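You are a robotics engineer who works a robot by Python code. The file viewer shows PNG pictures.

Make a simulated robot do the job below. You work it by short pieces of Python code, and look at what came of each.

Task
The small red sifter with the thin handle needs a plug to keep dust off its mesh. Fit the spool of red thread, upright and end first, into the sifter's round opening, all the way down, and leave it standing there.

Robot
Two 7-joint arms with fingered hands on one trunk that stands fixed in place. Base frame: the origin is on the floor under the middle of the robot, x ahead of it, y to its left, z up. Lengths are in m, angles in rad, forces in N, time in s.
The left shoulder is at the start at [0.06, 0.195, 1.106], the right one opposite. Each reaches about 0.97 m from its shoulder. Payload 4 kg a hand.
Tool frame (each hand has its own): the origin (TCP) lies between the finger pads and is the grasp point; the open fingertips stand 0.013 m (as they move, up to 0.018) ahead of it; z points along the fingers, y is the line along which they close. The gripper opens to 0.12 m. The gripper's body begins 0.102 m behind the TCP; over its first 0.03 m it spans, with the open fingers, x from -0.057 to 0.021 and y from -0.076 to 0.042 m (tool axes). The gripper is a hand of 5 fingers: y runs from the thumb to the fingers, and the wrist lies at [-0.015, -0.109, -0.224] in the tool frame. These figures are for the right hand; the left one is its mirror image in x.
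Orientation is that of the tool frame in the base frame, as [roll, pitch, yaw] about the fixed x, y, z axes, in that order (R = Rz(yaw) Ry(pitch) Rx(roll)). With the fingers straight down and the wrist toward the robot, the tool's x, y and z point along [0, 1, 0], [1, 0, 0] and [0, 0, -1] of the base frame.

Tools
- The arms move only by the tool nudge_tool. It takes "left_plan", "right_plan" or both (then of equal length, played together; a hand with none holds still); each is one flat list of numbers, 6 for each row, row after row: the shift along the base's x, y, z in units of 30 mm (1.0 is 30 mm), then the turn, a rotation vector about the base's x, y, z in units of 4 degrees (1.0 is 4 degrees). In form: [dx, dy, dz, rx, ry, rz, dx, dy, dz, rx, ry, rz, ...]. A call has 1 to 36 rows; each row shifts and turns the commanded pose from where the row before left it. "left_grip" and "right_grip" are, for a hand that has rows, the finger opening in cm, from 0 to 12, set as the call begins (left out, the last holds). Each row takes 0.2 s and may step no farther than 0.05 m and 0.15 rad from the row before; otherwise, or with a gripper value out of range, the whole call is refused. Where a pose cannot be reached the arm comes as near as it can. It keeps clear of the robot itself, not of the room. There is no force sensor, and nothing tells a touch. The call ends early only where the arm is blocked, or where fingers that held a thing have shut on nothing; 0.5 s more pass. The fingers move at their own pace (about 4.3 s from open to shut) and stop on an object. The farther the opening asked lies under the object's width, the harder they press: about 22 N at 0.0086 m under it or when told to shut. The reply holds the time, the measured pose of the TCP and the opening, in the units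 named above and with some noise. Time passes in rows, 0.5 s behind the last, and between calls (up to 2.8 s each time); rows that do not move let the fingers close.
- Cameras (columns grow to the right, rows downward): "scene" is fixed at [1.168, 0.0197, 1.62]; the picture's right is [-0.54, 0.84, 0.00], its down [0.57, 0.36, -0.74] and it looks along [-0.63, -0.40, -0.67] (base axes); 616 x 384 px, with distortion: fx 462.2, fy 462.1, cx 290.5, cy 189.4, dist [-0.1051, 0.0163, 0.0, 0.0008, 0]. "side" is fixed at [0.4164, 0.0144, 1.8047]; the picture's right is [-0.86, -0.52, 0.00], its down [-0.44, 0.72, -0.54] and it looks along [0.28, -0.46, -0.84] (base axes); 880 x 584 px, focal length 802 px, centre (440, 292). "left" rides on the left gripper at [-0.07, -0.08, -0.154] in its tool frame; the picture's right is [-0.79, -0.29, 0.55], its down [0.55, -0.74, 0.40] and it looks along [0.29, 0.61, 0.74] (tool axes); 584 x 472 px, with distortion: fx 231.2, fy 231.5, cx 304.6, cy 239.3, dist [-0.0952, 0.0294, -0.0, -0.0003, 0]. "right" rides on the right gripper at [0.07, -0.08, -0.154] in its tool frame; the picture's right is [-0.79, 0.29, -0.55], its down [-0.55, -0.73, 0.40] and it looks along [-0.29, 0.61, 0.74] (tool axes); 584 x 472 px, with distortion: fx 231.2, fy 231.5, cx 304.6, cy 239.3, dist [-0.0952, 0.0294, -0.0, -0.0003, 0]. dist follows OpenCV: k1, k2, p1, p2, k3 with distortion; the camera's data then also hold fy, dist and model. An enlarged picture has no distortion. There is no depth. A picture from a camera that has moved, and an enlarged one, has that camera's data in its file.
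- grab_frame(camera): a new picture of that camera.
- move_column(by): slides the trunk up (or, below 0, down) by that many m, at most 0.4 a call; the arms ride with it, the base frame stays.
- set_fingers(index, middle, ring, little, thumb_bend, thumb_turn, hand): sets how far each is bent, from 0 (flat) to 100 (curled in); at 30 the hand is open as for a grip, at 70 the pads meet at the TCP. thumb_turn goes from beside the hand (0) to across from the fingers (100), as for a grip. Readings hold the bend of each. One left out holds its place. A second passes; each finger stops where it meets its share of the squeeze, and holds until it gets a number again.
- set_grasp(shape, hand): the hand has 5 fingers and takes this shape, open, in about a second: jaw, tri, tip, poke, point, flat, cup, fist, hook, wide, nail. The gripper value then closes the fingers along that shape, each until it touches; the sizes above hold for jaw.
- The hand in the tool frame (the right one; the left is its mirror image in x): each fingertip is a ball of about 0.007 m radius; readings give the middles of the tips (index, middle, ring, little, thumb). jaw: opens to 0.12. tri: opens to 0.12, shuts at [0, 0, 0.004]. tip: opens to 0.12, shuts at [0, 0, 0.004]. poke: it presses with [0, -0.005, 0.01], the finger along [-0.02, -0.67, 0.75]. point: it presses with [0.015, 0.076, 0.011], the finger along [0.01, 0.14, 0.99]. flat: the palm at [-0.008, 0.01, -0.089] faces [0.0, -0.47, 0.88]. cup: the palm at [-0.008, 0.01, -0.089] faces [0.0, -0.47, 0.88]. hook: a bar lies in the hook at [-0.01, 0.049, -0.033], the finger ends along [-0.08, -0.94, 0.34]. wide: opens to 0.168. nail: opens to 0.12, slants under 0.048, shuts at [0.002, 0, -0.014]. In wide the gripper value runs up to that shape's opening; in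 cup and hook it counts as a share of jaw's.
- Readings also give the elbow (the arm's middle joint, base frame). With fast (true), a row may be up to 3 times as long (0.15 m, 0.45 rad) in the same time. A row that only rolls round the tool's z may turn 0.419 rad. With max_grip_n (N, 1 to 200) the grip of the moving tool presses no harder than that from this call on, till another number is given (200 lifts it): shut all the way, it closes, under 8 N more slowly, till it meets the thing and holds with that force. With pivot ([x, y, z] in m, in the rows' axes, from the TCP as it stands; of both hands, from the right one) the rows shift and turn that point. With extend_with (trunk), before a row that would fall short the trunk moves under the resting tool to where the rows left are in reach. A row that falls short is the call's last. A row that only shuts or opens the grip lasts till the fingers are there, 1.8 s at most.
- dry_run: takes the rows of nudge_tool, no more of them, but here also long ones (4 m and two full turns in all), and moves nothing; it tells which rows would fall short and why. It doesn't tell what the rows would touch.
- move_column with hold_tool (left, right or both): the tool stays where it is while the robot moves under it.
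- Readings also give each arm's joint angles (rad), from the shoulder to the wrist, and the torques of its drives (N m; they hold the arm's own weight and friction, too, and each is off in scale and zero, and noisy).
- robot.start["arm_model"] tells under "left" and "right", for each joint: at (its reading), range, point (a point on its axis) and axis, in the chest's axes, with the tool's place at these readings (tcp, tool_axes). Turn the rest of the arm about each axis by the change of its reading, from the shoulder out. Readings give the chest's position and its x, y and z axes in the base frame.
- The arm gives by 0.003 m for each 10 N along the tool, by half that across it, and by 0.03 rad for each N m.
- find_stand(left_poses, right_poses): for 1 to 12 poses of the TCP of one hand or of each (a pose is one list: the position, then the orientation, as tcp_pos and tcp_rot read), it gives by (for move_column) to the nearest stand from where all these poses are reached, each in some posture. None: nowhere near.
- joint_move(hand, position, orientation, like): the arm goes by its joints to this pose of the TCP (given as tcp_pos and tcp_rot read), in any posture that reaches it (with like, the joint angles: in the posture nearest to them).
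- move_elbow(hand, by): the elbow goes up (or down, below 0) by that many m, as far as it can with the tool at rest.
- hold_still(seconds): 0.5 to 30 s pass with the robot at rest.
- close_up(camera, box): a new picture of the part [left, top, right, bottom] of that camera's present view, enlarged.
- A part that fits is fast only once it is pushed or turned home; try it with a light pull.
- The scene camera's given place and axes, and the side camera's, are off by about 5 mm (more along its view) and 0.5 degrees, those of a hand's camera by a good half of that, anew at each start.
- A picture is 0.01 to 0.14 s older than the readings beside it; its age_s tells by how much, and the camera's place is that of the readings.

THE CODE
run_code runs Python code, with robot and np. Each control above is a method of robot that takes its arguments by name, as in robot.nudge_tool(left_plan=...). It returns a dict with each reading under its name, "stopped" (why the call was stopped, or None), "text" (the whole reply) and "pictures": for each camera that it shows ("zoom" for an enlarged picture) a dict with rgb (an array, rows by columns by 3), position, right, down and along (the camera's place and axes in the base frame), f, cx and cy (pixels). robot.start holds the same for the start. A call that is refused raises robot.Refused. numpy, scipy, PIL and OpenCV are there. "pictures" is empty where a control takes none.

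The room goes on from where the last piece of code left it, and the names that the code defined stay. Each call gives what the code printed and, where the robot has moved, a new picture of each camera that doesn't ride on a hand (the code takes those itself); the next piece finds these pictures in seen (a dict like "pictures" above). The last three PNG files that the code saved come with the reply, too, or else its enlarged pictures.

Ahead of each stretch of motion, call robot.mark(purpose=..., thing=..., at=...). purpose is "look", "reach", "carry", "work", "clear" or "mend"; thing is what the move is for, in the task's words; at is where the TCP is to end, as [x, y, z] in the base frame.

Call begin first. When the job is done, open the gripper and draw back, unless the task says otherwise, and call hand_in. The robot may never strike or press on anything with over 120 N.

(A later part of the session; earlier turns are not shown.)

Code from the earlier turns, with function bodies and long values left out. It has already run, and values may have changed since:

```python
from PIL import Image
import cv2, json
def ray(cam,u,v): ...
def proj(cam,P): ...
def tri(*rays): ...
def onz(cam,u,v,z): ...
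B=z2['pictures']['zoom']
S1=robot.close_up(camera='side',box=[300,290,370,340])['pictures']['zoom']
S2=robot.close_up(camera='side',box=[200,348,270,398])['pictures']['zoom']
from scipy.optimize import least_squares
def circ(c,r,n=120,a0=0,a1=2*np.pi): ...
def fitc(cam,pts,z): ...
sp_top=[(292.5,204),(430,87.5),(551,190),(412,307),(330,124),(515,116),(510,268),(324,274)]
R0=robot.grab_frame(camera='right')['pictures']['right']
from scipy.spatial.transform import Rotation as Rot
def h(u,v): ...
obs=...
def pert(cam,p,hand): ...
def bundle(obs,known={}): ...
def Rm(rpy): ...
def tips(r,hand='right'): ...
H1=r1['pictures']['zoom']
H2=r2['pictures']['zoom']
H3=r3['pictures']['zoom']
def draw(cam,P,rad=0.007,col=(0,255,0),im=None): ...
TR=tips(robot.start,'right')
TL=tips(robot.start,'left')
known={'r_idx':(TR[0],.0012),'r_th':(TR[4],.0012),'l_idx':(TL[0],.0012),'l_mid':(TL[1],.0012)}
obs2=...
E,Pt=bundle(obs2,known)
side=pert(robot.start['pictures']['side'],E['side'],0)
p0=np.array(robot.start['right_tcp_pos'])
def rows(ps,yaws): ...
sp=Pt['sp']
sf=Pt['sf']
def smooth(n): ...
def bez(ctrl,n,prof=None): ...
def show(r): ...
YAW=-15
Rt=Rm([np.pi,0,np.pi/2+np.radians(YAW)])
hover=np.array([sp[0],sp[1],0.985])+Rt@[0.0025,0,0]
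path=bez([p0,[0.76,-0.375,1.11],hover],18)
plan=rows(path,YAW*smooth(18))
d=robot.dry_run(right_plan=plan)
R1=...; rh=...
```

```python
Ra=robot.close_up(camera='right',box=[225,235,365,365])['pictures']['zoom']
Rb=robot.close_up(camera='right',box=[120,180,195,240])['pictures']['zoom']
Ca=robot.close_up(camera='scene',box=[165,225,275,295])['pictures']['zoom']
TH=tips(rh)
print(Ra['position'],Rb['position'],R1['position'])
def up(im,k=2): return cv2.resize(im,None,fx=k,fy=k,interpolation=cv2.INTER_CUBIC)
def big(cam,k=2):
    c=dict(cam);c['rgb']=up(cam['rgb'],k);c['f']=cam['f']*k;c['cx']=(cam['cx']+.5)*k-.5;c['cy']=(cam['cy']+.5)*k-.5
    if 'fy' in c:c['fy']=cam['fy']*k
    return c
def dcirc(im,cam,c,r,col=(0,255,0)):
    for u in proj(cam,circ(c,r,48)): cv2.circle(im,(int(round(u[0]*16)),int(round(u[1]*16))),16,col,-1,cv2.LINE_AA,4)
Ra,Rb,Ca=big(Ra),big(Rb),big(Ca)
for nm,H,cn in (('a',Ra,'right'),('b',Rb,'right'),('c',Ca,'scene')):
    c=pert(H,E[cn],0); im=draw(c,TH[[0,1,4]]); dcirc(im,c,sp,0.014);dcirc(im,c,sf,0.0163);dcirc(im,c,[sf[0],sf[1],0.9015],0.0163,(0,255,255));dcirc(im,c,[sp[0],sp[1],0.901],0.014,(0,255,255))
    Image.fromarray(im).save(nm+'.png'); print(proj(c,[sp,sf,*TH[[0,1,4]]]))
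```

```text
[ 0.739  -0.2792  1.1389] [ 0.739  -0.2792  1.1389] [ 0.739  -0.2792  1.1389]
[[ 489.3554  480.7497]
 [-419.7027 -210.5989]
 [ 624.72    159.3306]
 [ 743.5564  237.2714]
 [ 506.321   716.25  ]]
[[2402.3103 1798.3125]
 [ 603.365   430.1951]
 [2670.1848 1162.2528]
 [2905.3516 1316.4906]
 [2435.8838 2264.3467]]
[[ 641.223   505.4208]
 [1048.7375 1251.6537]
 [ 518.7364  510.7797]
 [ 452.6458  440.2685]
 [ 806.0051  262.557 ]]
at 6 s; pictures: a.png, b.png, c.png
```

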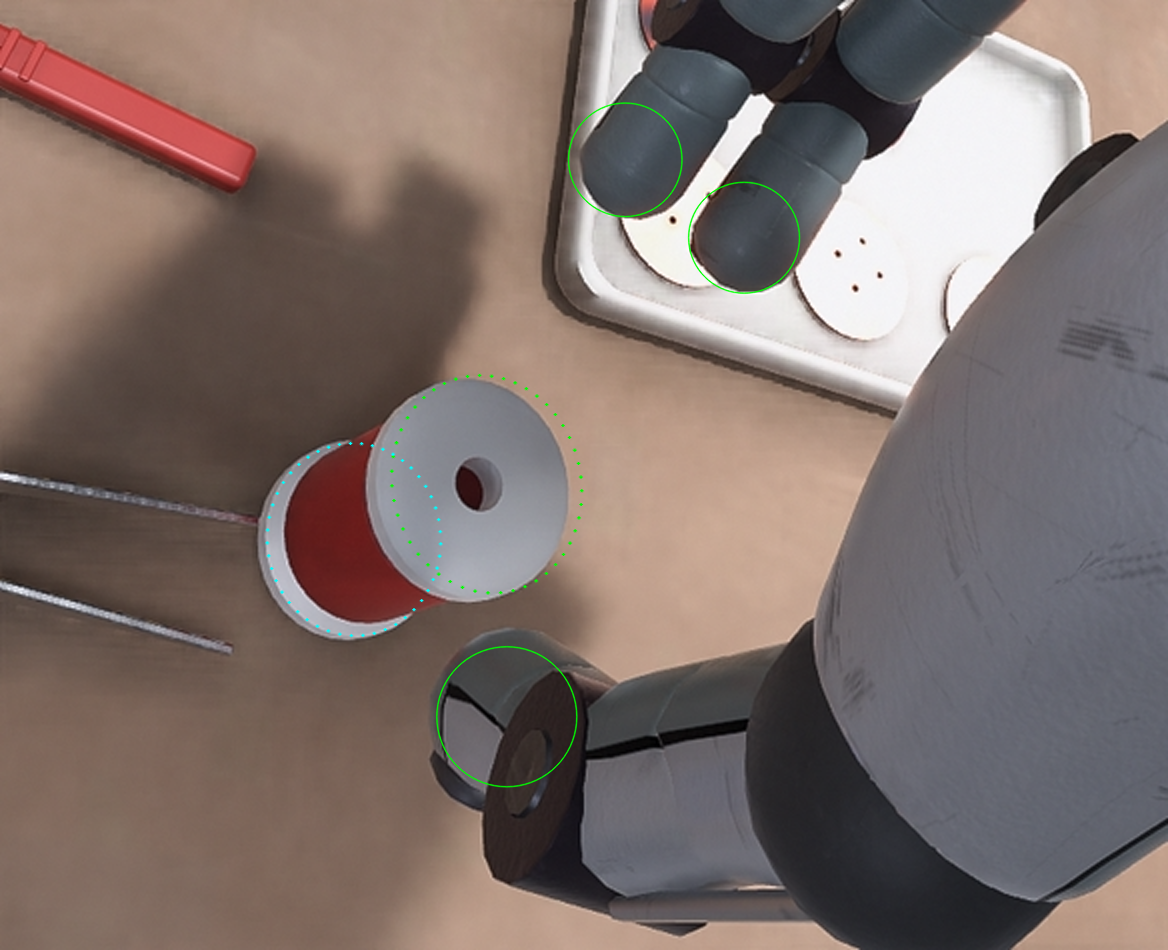

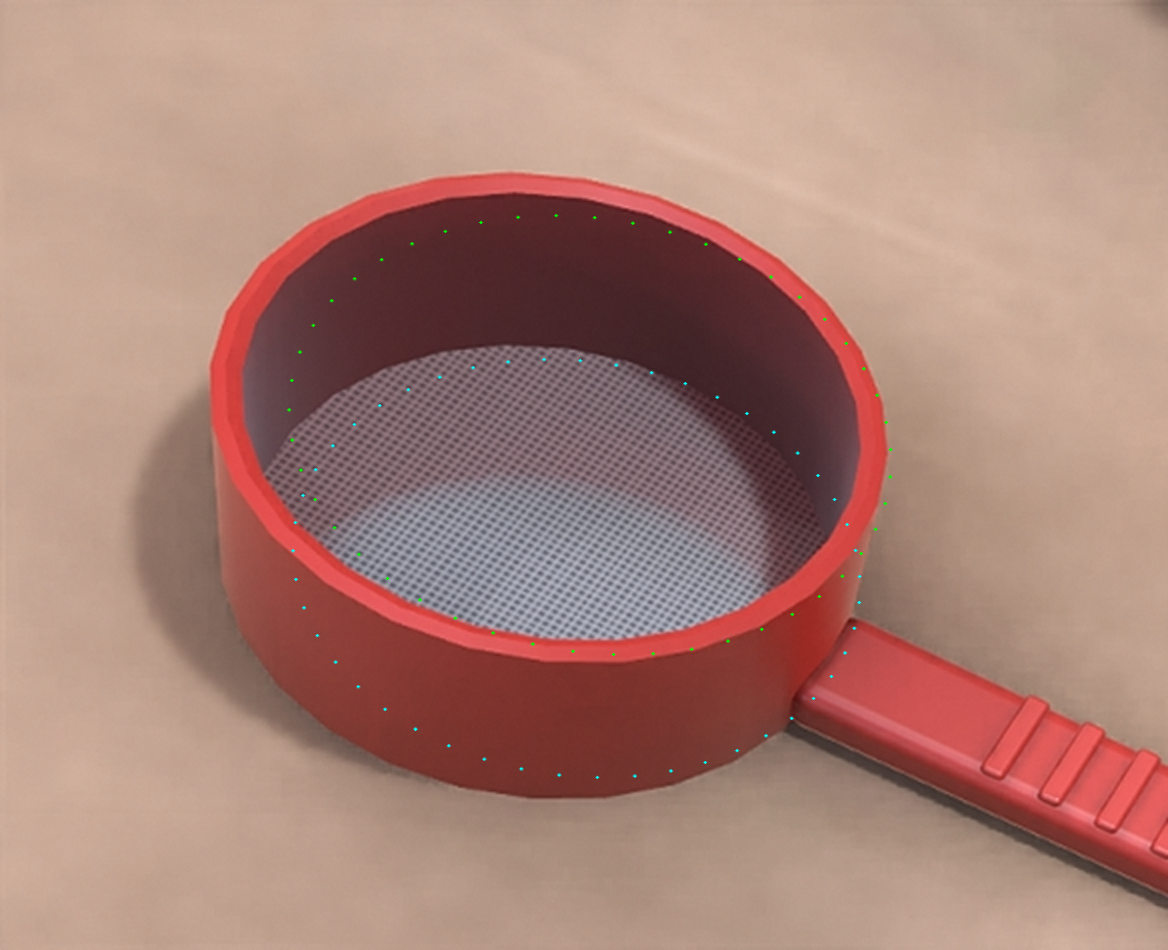

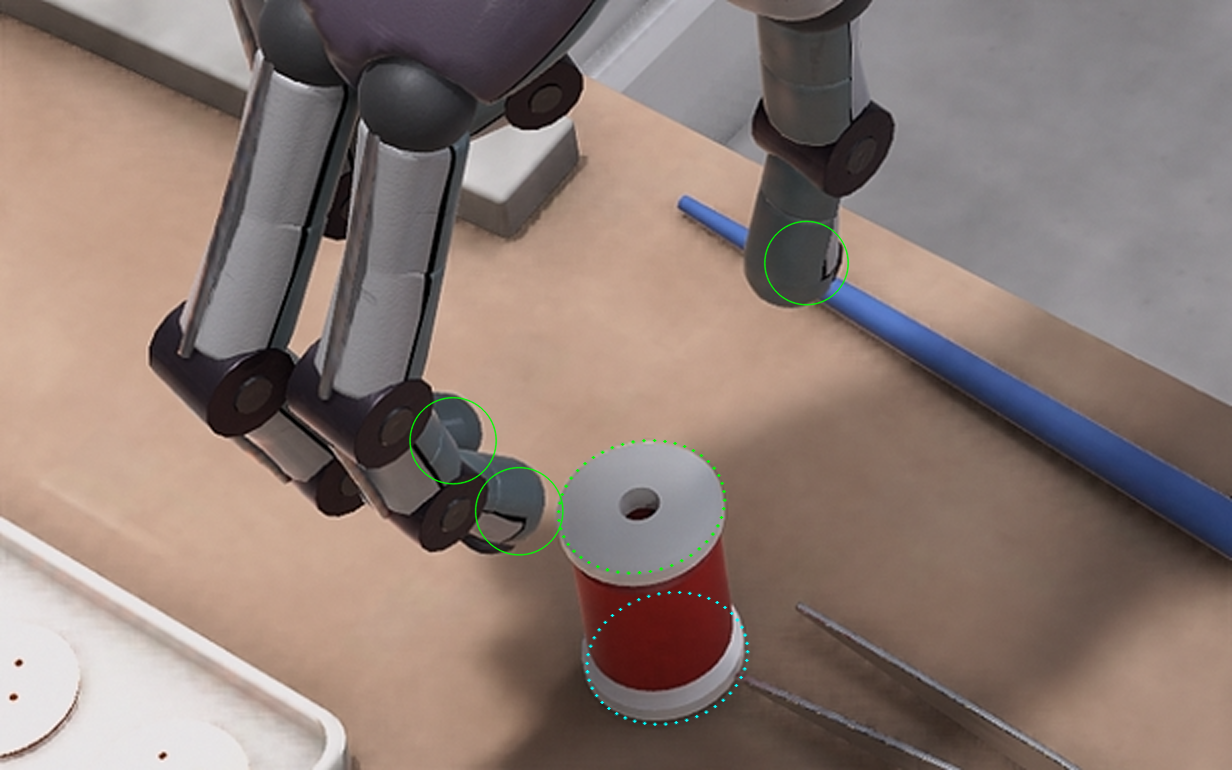

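```python
# tool pose from the (steady) camera pose
Mc=np.array([R0['right'],R0['down'],R0['along']]).T
known2=dict(known); known2.update({'h_idx':(TH[0],.001),'h_mid':(TH[1],.001),'h_th':(TH[4],.001)})
obs3=obs2+[('sp','right',Ra,(479,484)),('sf','right',Rb,(564.4,412.2)),('h_idx','right',Ra,(632,165)),('h_mid','right',Ra,(746,240)),('h_th','right',Ra,(510,707)),
 ('h_idx','scene',Ca,(506,497)),('h_mid','scene',Ca,(442,431)),('h_th','scene',Ca,(792,260)),('tw','right',Ra,(231,648))]
E,Pt=bundle(obs3,known2)
print(TH[[0,1,4]])
mid=((Pt['h_idx']+Pt['h_mid'])/2+Pt['h_th'])/2; print('mid seen',mid,'mid read',((TH[0]+TH[1])/2+TH[4])/2)
sp=Pt['sp'];sf=Pt['sf']
c=pert(S1,E['side'],0)
print('top',fitc(c,sp_top,sp[2]))
for z in (0.903,0.905,0.907): print('thread',z,fitc(c,[(340,385),(365,428),(400,449),(450,456),(510,440),(550,405),(568,358)],z))
for z in (0.939,0.940,0.941): print('flange low edge',z,fitc(c,[(322,286),(360,312),(412,322),(470,311),(515,279),(547,232)],z))
print(Rt.T@(np.array(R1['position'])-rh['right_tcp_pos']))
```

```text
side [ 0.003   0.0007 -0.0074  0.0006  0.0029 -0.0052]
scene [-0.0005  0.0035 -0.0017  0.0009 -0.0068 -0.0028]
right [-0.0014  0.0002  0.0028  0.0031 -0.0051 -0.0003]
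left [-0.0008  0.0011 -0.0004 -0.0012 -0.0021  0.0026]
h_idx [ 0.8303 -0.3679  0.9808] [0.0005 0.0006 0.0006]
h_mid [ 0.8257 -0.3853  0.981 ] [0.0005 0.0006 0.0006]
h_th [ 0.7667 -0.3597  0.9815] [0.0005 0.0005 0.0006]
he [ 0.8497 -0.3417  0.9053] [0.0006 0.0006 0.0008]
l_idx [ 0.6309 -0.0136  1.1877] [0.001  0.0007 0.0009]
l_mid [0.6307 0.0034 1.1878] [0.001  0.0007 0.0009]
r_idx [ 0.4555 -0.3957  1.187 ] [0.0007 0.0006 0.0007]
r_th [ 0.321  -0.4012  1.1905] [0.0008 0.0008 0.0009]
screw [ 0.7194 -0.3012  0.9004] [0.0006 0.0007 0.001 ]
sf [ 0.8641 -0.2406  0.92  ] [0.0006 0.0006 0.0008]
sp [ 0.7993 -0.3706  0.9438] [0.0005 0.0006 0.0007]
tw [ 0.7806 -0.3553  0.905 ] [0.0005 0.0006 0.0007]
cost 15.383816510321935 max 1.4665610679594465
[[ 0.8311 -0.3672  0.9803]
 [ 0.8261 -0.3853  0.9808]
 [ 0.7656 -0.3596  0.9812]]
mid seen [ 0.7974 -0.3681  0.9812] mid read [ 0.7971 -0.3679  0.9809]
top (array([ 0.7992, -0.3702,  0.0139]), np.float64(0.00020967382965599198))
thread 0.903 (array([ 0.8021, -0.3729,  0.013 ]), np.float64(7.083870539350764e-05))
thread 0.905 (array([ 0.8012, -0.3721,  0.0129]), np.float64(7.068260022054934e-05))
thread 0.907 (array([ 0.8004, -0.3712,  0.0129]), np.float64(7.052649504374515e-05))
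flange low edge 0.939 (array([ 0.8001, -0.3707,  0.0139]), np.float64(0.00022334797101071328))
flange low edge 0.94 (array([ 0.7996, -0.3703,  0.0139]), np.float64(0.00022309171359562))
flange low edge 0.941 (array([ 0.7992, -0.3698,  0.0139]), np.float64(0.00022283545618276626))
[ 0.0708 -0.0796 -0.1538]
at 6 s; pictures: none, as the robot has not moved
```

```python
cur=np.array([0.7978,-0.3684,0.9852])
g=np.array([sp[0],sp[1],0.938])-Rt@[0,0.0015,0]
robot.mark(purpose='reach',thing='spool of red thread',at=[float(x) for x in g])
path=bez([cur,[g[0],g[1],0.97],g],6)
r=robot.nudge_tool(right_plan=rows(path,[0]*7)); show(r); rg=r; print(g)
def look(r,extra=None,rbox=[225,215,365,345],cbox=[175,240,275,305]):
    Ra=big(robot.close_up(camera='right',box=rbox)['pictures']['zoom'])
    Ca=big(robot.close_up(camera='scene',box=cbox)['pictures']['zoom'])
    T=tips(r);out=[]
    for nm,H,cn in (('a',Ra,'right'),('c',Ca,'scene')):
        c=pert(H,E[cn],0); im=draw(c,T[[0,1,4]])
        for cc,rr,col in (extra or []): dcirc(im,c,cc,rr,col)
        Image.fromarray(im).save(nm+'.png'); out.append(c)
    print('tcp by cam',np.array(Ra['position'])-Rt@[0.0708,-0.0796,-0.1538])
    return out
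Rg,Cg=look(r,[(sp,0.014,(0,255,0))])
print(tips(r)[[0,1,4]])
```

```text
stopped None
clock 7.6
right_tcp_pos [0.7991, -0.3698, 0.9389]
right_tcp_rot [3.138, -0.002, 1.312]
right_finger_gap 0.0502
right_bend [53.0, 54.0, 95.0, 96.0, 54.0, 100.0]
right_fingertips [[0.0095, 0.0321, 0.0049], [-0.0092, 0.0319, 0.0044], [-0.0238, -0.0097, -0.0648], [-0.0371, -0.0098, -0.0729], [0.0001, -0.0331, 0.0038]]
right_joint angles [0.239, 0.838, 0.157, 1.258, -1.026, 0.504, 0.754]
right_joint torques [-8.28, -23.43, 3.78, -8.28, -1.13, -0.79, 0.12]
right_elbow [0.3403, -0.3244, 1.2793]
chest position [0.002, -0.0015, 1.1052]
[ 0.7979 -0.3702  0.938 ]
tcp by cam [ 0.7975 -0.3699  0.9379]
[[ 0.8326 -0.3688  0.9341]
 [ 0.8276 -0.3869  0.9346]
 [ 0.7671 -0.3612  0.935 ]]
at 8 s; pictures: scene, side, a.png, c.png
```

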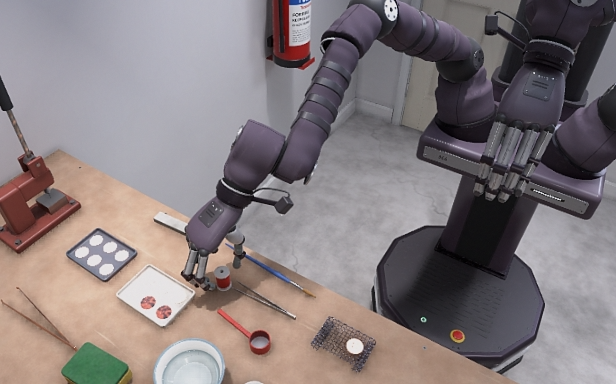

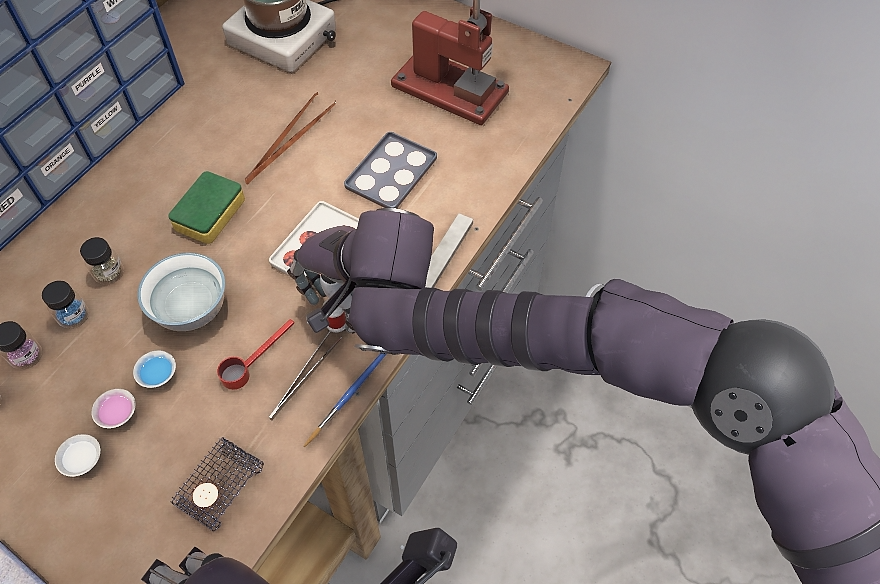

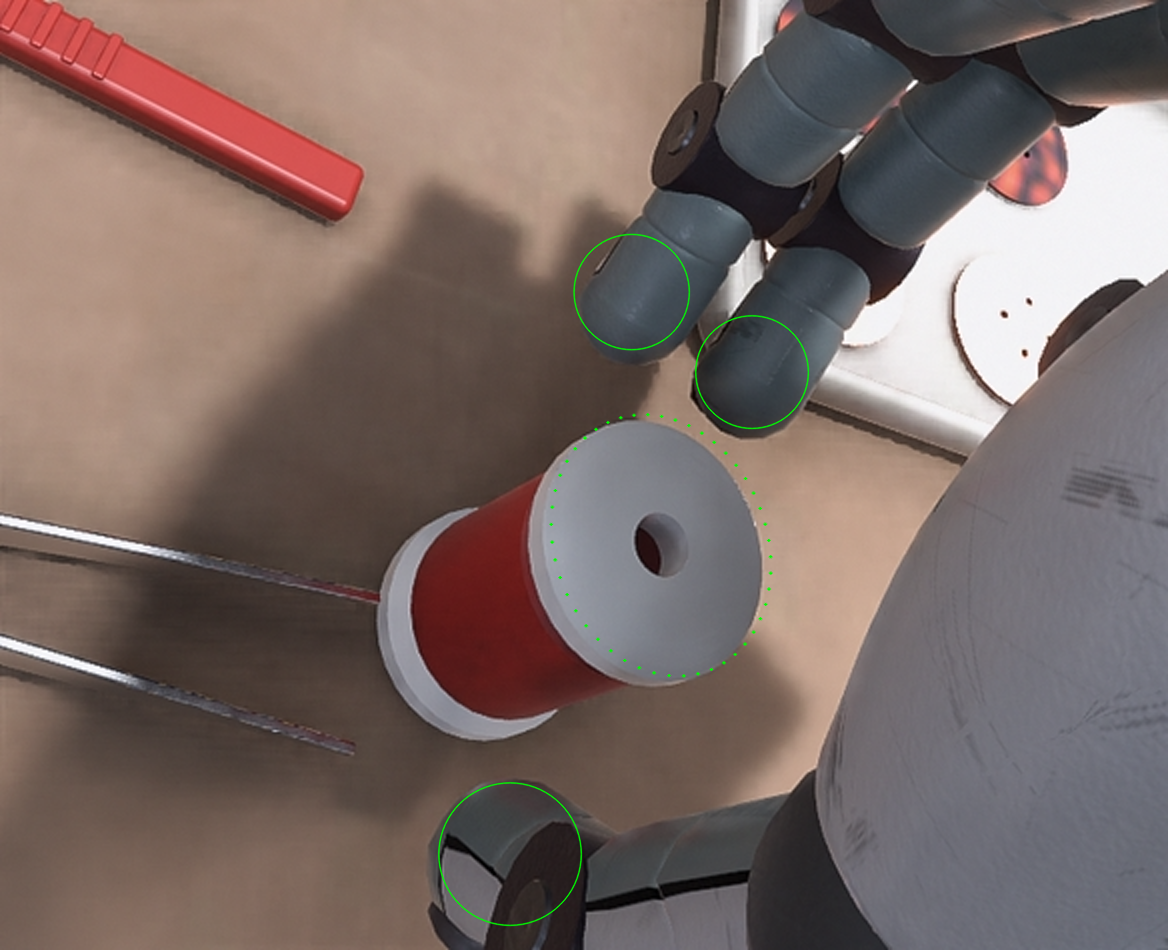

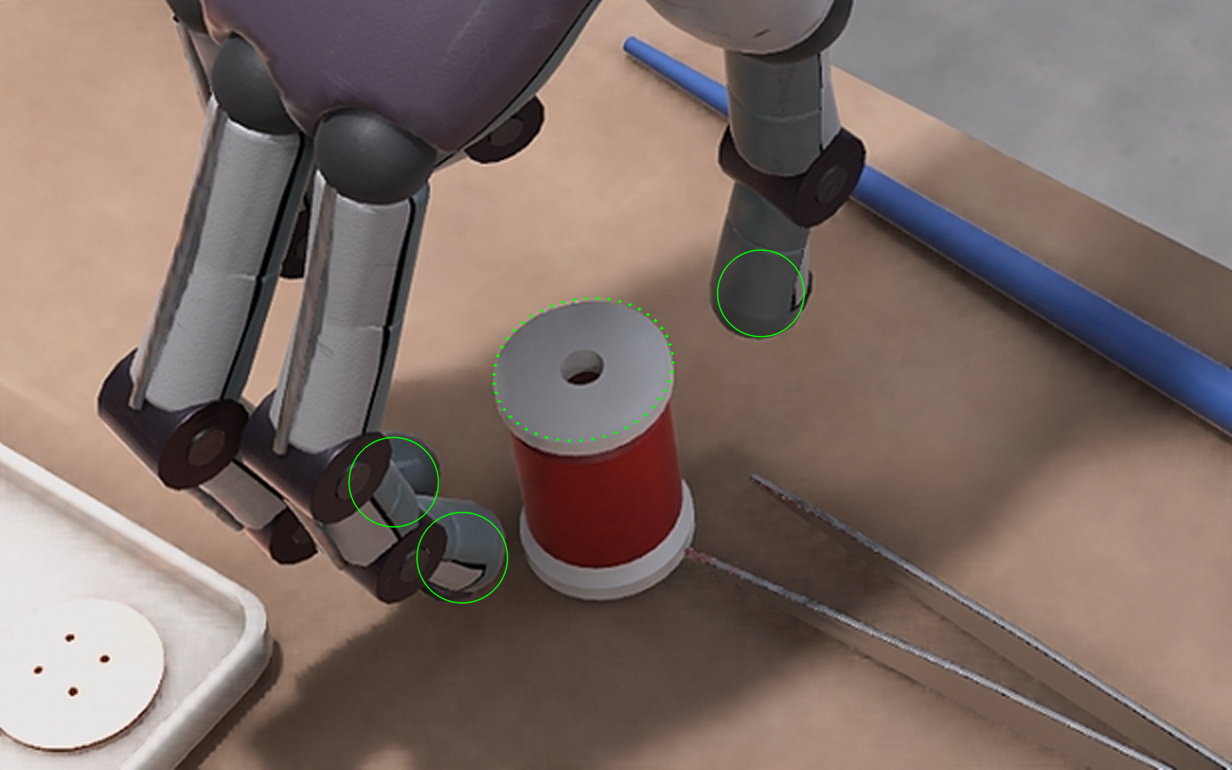

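```python
r=robot.nudge_tool(right_plan=[0]*6,right_grip=0,max_grip_n=7); show(r); rc=r
print(r['text'][-300:])
Rg,Cg=look(r,[(sp,0.014,(0,255,0)),([sp[0],sp[1],0.9005],0.014,(0,255,255))])
print(tips(r)[[0,1,4]])
```

```text
stopped None
clock 10.0
right_tcp_pos [0.7988, -0.3701, 0.9387]
right_tcp_rot [3.138, -0.002, 1.312]
right_finger_gap 0.0079
right_bend [67.0, 69.0, 99.0, 99.0, 66.0, 100.0]
right_fingertips [[0.0091, 0.0097, 0.0049], [-0.0086, 0.0093, 0.0039], [-0.0242, -0.0095, -0.0732], [-0.0373, -0.0098, -0.0795], [-0.0001, -0.0145, 0.0038]]
right_joint angles [0.239, 0.836, 0.157, 1.26, -1.028, 0.503, 0.754]
right_joint torques [-8.31, -23.09, 4.1, -8.71, -1.06, -0.71, 0.07]
right_elbow [0.3382, -0.3265, 1.2773]
chest position [0.002, -0.0015, 1.1052]
4.1, -8.71, -1.06, -0.71, 0.07]
right_elbow: [0.3382, -0.3265, 1.2773]
right joints allow a turn about the tool's z of: [1.222, -0.873]
trunk travel left (down, up): [-0.528, 0.062]
chest position: [0.002, -0.0015, 1.1052]
chest axes: [[1.0, 0.0, -0.0024], [0.0, 1.0, 0.0007], [0.0024, -0.0007, 1.0]]
tcp by cam [ 0.7973 -0.3702  0.9378]
[[ 0.8105 -0.3638  0.9339]
 [ 0.8056 -0.3808  0.9348]
 [ 0.7848 -0.3665  0.9348]]
at 10 s; pictures: scene, side, a.png, c.png
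```

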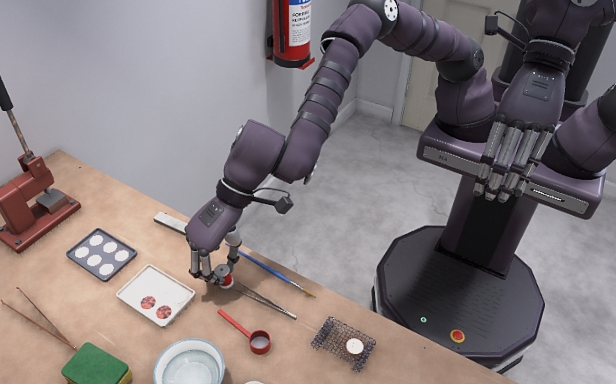

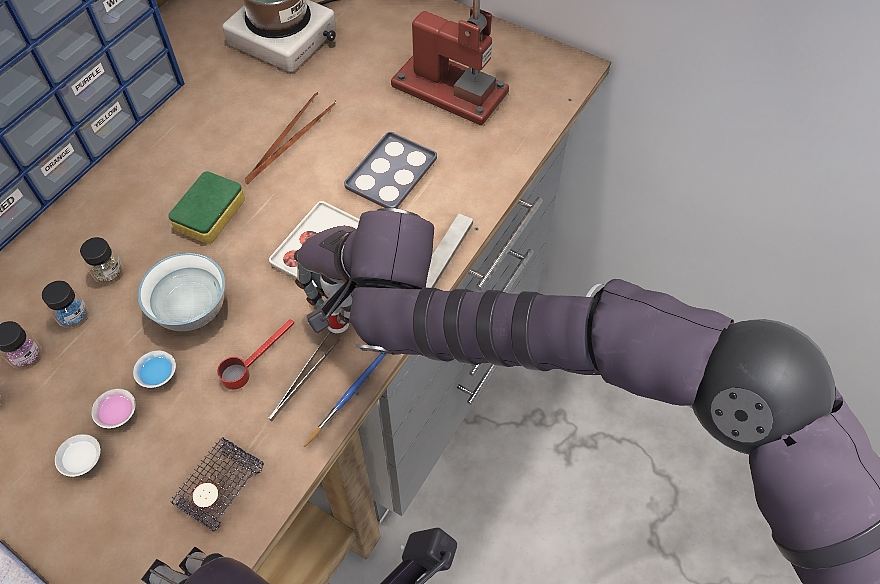

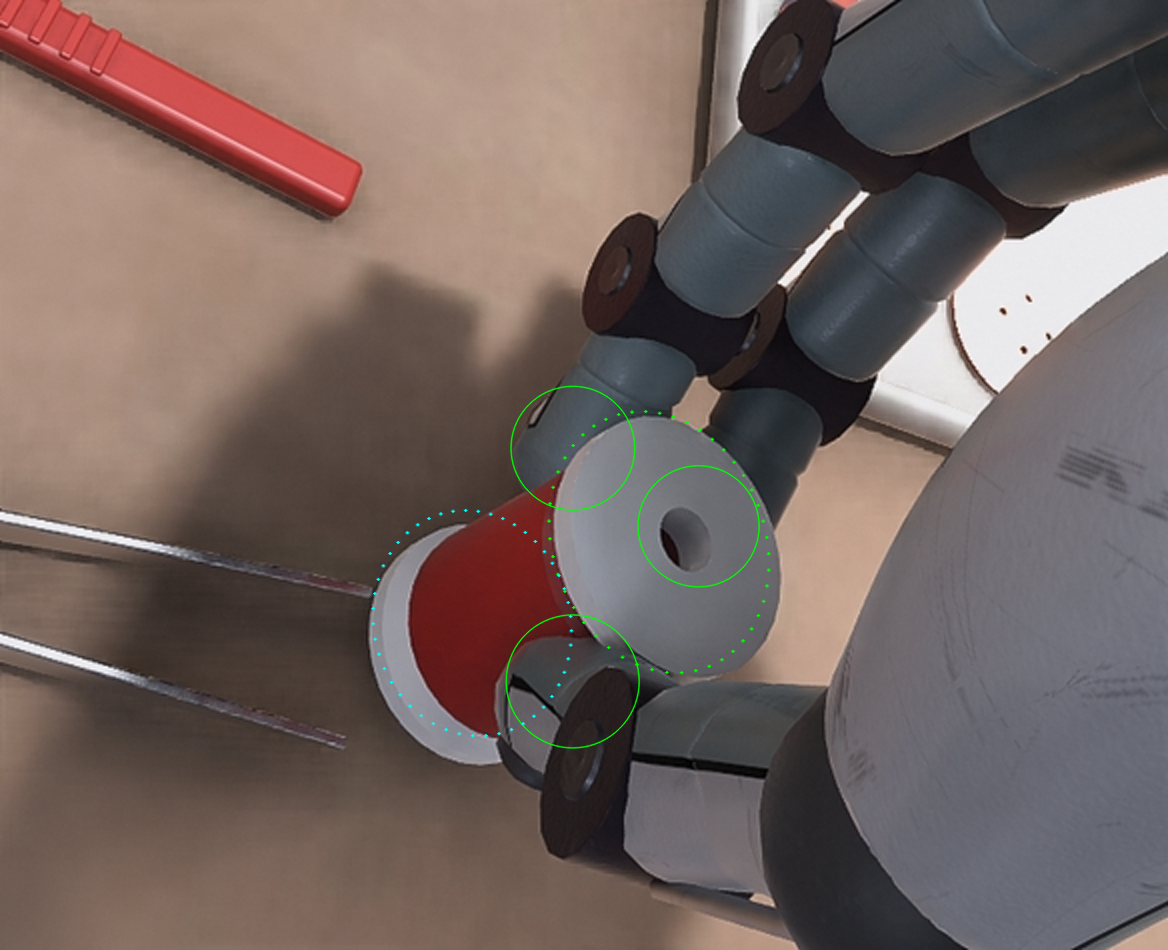

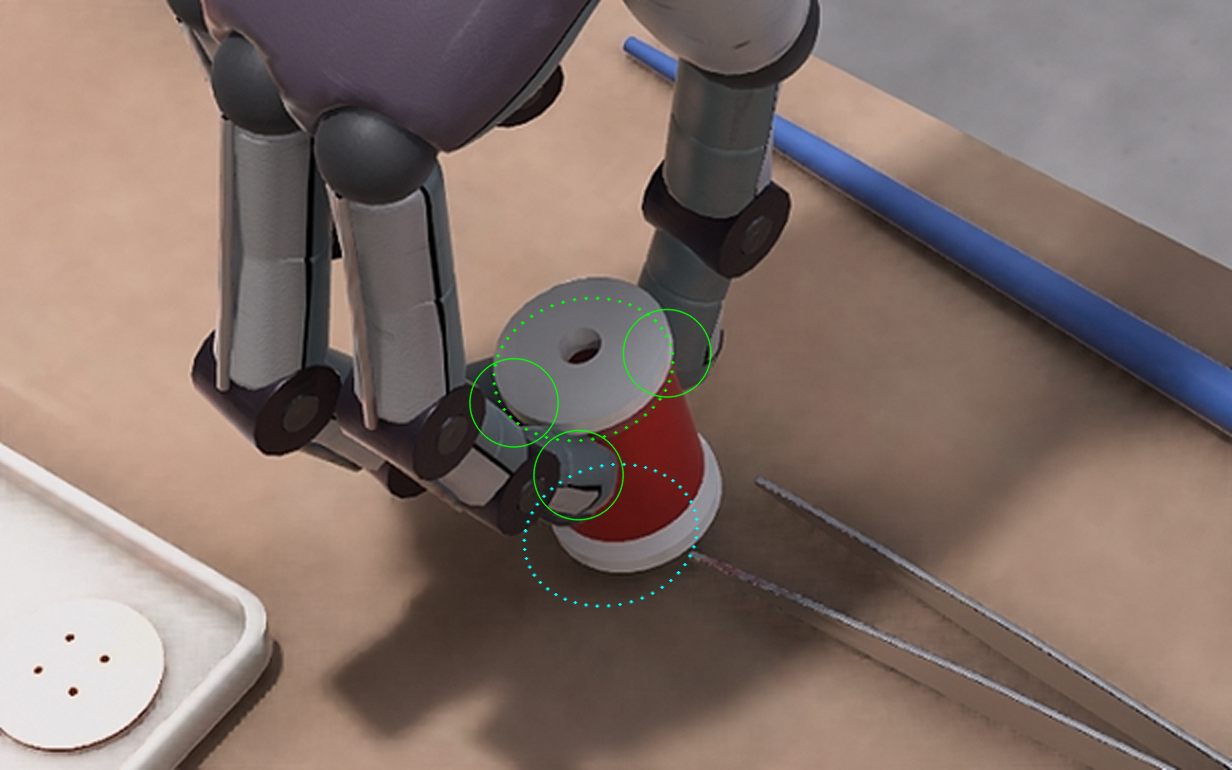

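```python
HS=0.0433; RF=0.0139; TF=0.0035; RT=0.0128
def axis_of(p): 
    a=np.array([p[3],p[4],1.]); return a/np.linalg.norm(a)
def ring(p,depth,r,n=72):
    a=axis_of(p); u=np.cross([0,1,0],a);u/=np.linalg.norm(u);v=np.cross(a,u)
    t=np.linspace(0,2*np.pi,n,endpoint=False)[:,None]
    return p[:3]-a*depth+r*(np.cos(t)*u+np.sin(t)*v)
def ringres(cam,p,depth,r,pts):
    a=axis_of(p);c=p[:3]-a*depth;out=[]
    for uv in pts:
        o,d=ray(cam,*uv); q=o+d*((c-o)@a)/(d@a); out.append(np.linalg.norm(q-c)-r)
    return np.array(out)
def fitspool(data,p0):
    s=least_squares(lambda p:np.concatenate([ringres(c,p,dp,r,pts) for c,dp,r,pts in data])*1000,p0,loss='soft_l1',f_scale=0.3,x_scale=[.001,.001,.001,.02,.02])
    return s.x,s.fun
def drawspool(cam,p,im=None):
    im=cam['rgb'].copy() if im is None else im
    for dp,r,col in ((0,RF,(0,255,0)),(HS,RF,(0,255,255)),(HS-TF,RF,(255,255,0)),(0,0.0033,(0,255,0))):
        for u in proj(cam,ring(p,dp,r,48 if r>0.005 else 16)): cv2.circle(im,(int(round(u[0]*16)),int(round(u[1]*16))),20,col,-1,cv2.LINE_AA,4)
    return im
data=[(Rg,0,RF,[(650,417),(780,575),(745,668),(563,520),(595,620),(745,472)]),(Rg,0,0.0033,[(660,536),(683,507),(711,545),(688,572)]),
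(Rg,HS,RF,[(369,630),(385,698),(425,747),(475,765),(385,570)]),
(Cg,0,RF,[(600,277),(495,362),(672,335),(530,303),(570,420),(640,395)]),(Cg,0,0.0033,[(560,347),(582,327),(602,345),(580,364)]),
(Cg,HS,RF,[(620,573),(575,560),(670,561),(705,530),(721,495)])]
ps,f=fitspool(data,np.r_[sp,0,0]);print(ps,np.degrees(np.arctan(ps[3:])),np.round(f,2))
Image.fromarray(drawspool(Rg,ps)).save('a.png');Image.fromarray(drawspool(Cg,ps)).save('c.png')
Sg=pert(robot.close_up(camera='side',box=[295,290,375,345])['pictures']['zoom'],E['side'],0)
Image.fromarray(drawspool(Sg,ps)).save('s.png')
a=axis_of(ps);T=tips(rc)[[0,1,4]]+[-0.001,0,-0.0006]
print('tip depth under top',(ps[:3]-T)@a,'radial',np.linalg.norm(np.cross(T-ps[:3],a),axis=1),'lowest',ring(ps,HS,RF)[:,2].min())
```

```text
[ 0.798  -0.3709  0.9477  0.0831 -0.0467] [ 4.7481 -2.6766] [-0.11 -0.96  0.26  1.31  1.45 -0.76 -0.13  0.49  0.24 -0.03  0.25 -0.16
 -0.16 -0.25  0.81 -0.6   0.23 -0.02 -0.76 -0.07 -0.02  0.58  0.5  -0.49
  0.06 -0.56 -0.29 -0.52 -0.47  0.2 ]
tip depth under top [0.0138 0.0124 0.0148] radial [0.0142 0.013  0.0136] lowest 0.9032740317310999
at 10 s; pictures: a.png, c.png, s.png
```

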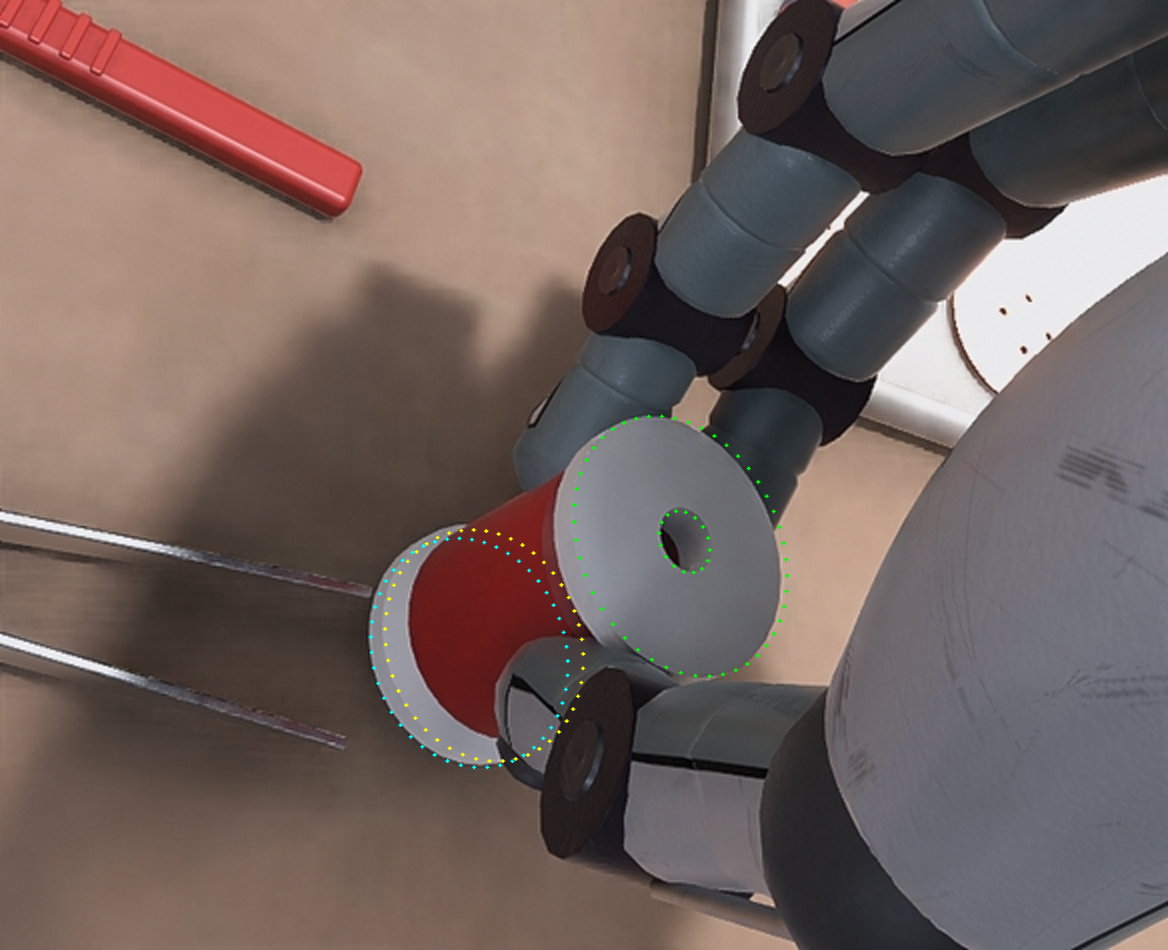

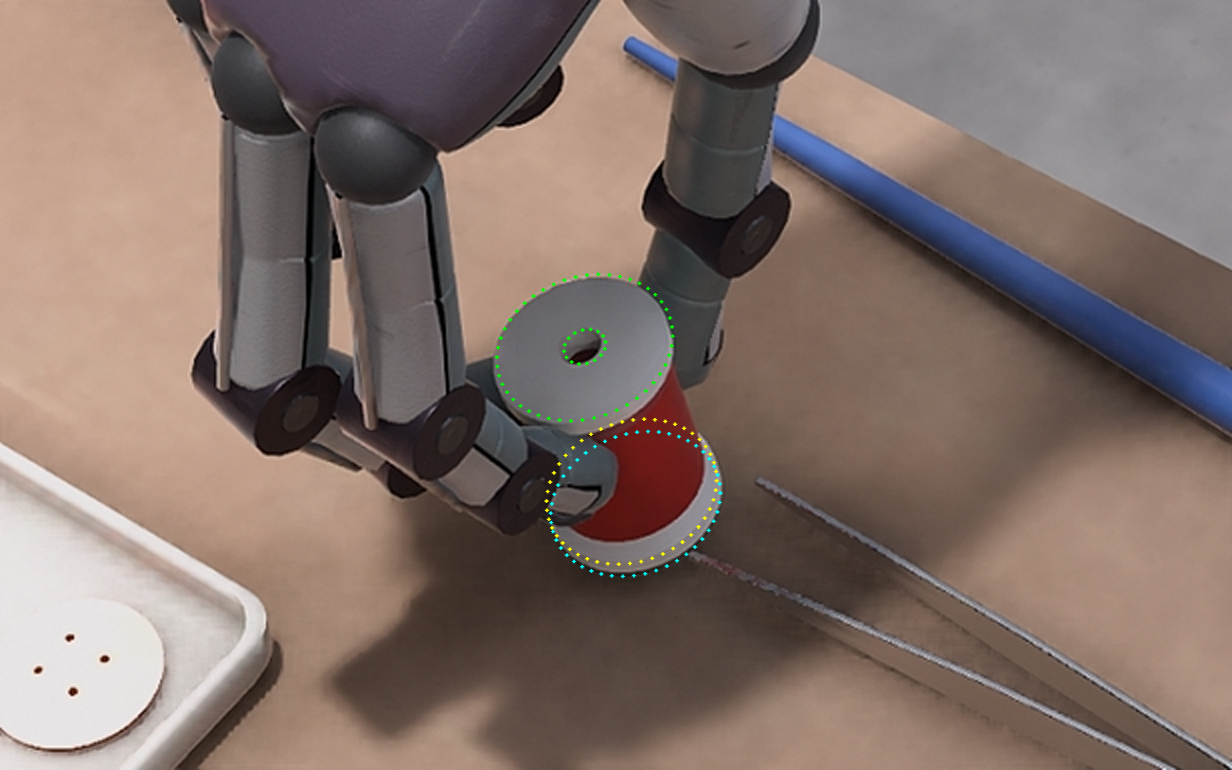

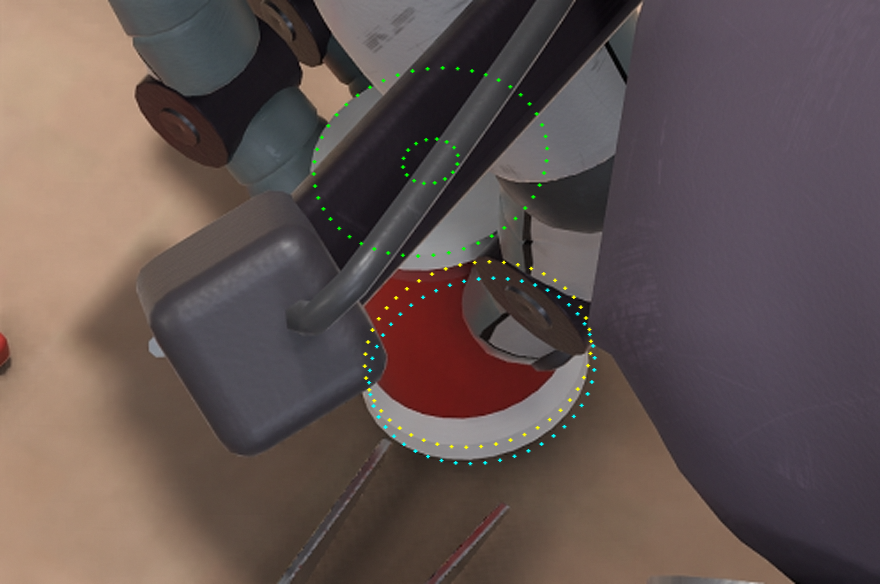

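```python
def rows2(ps_,rv,prof):
    out=[]
    for i in range(1,len(ps_)):
        out+=list((np.array(ps_[i])-ps_[i-1])/0.03)+list(np.degrees(rv)*(prof[i]-prof[i-1])/4)
    return [float(x) for x in out]
ps[4]=-0.053
a=axis_of(ps); rv=np.cross(a,[0,0,1.]); dR=Rot.from_rotvec(rv).as_matrix()
cur=np.array([0.7978,-0.3701,0.938])
off=dR@(ps[:3]-a*HS-cur); tgt=np.array([sf[0],sf[1],0.927])-off
print(off,tgt)
n=13
path=bez([cur,cur+[0,0,0.075],tgt+[0,0,0.04],tgt],n)
prof=np.r_[0,0,smooth(n-4),1,1]
plan=rows2(path,rv,prof)
d=robot.dry_run(right_plan=plan);print(d['text'])
if d['text'].startswith('every row'):
    robot.mark(purpose='carry',thing='spool of red thread',at=[float(tgt[0]),float(tgt[1]),0.9355])
    r=robot.nudge_tool(right_plan=plan); show(r); rv1=r
    Rt=dR@Rt
    Rg,Cg=look(r,[(sf,0.0163,(0,255,0))],rbox=[235,240,345,330],cbox=[215,295,305,360])
    pg=np.r_[sf[0],sf[1],0.927+HS,0,0]
    Sg=pert(robot.close_up(camera='side',box=[175,315,285,400])['pictures']['zoom'],E['side'],0)
    for nm,c in (('a',Rg),('c',Cg),('s',Sg)):
        im=drawspool(c,pg);dcirc(im,c,sf,0.0163);Image.fromarray(im).save(nm+'.png')
```

```text
[-0.0006 -0.0003 -0.0336] [ 0.8647 -0.2403  0.9606]
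every row is in reach
right fingertips at the last pose, as now bent (base frame): [[0.878, -0.234, 0.956], [0.873, -0.251, 0.958], [0.845, -0.257, 1.033], [0.84, -0.269, 1.039], [0.852, -0.236, 0.955]]
stopped None
clock 13.2
right_tcp_pos [0.8667, -0.2392, 0.9619]
right_tcp_rot [3.054, 0.028, 1.31]
right_finger_gap 0.0088
right_bend [68.0, 69.0, 100.0, 100.0, 66.0, 100.0]
right_fingertips [[0.0091, 0.0097, 0.0049], [-0.0086, 0.0093, 0.0039], [-0.0254, -0.0053, -0.0774], [-0.0376, -0.0067, -0.0845], [-0.0001, -0.0145, 0.0038]]
right_joint angles [-0.005, 1.014, 0.098, 1.038, -1.148, 0.609, 0.969]
right_joint torques [-8.98, -23.91, 3.03, -9.29, -1.21, -0.7, 0.11]
right_elbow [0.3804, -0.2427, 1.2516]
chest position [0.0022, -0.001, 1.1049]
tcp by cam [ 0.8676 -0.24    0.9612]
at 13 s; pictures: scene, side, a.png, c.png, s.png
```

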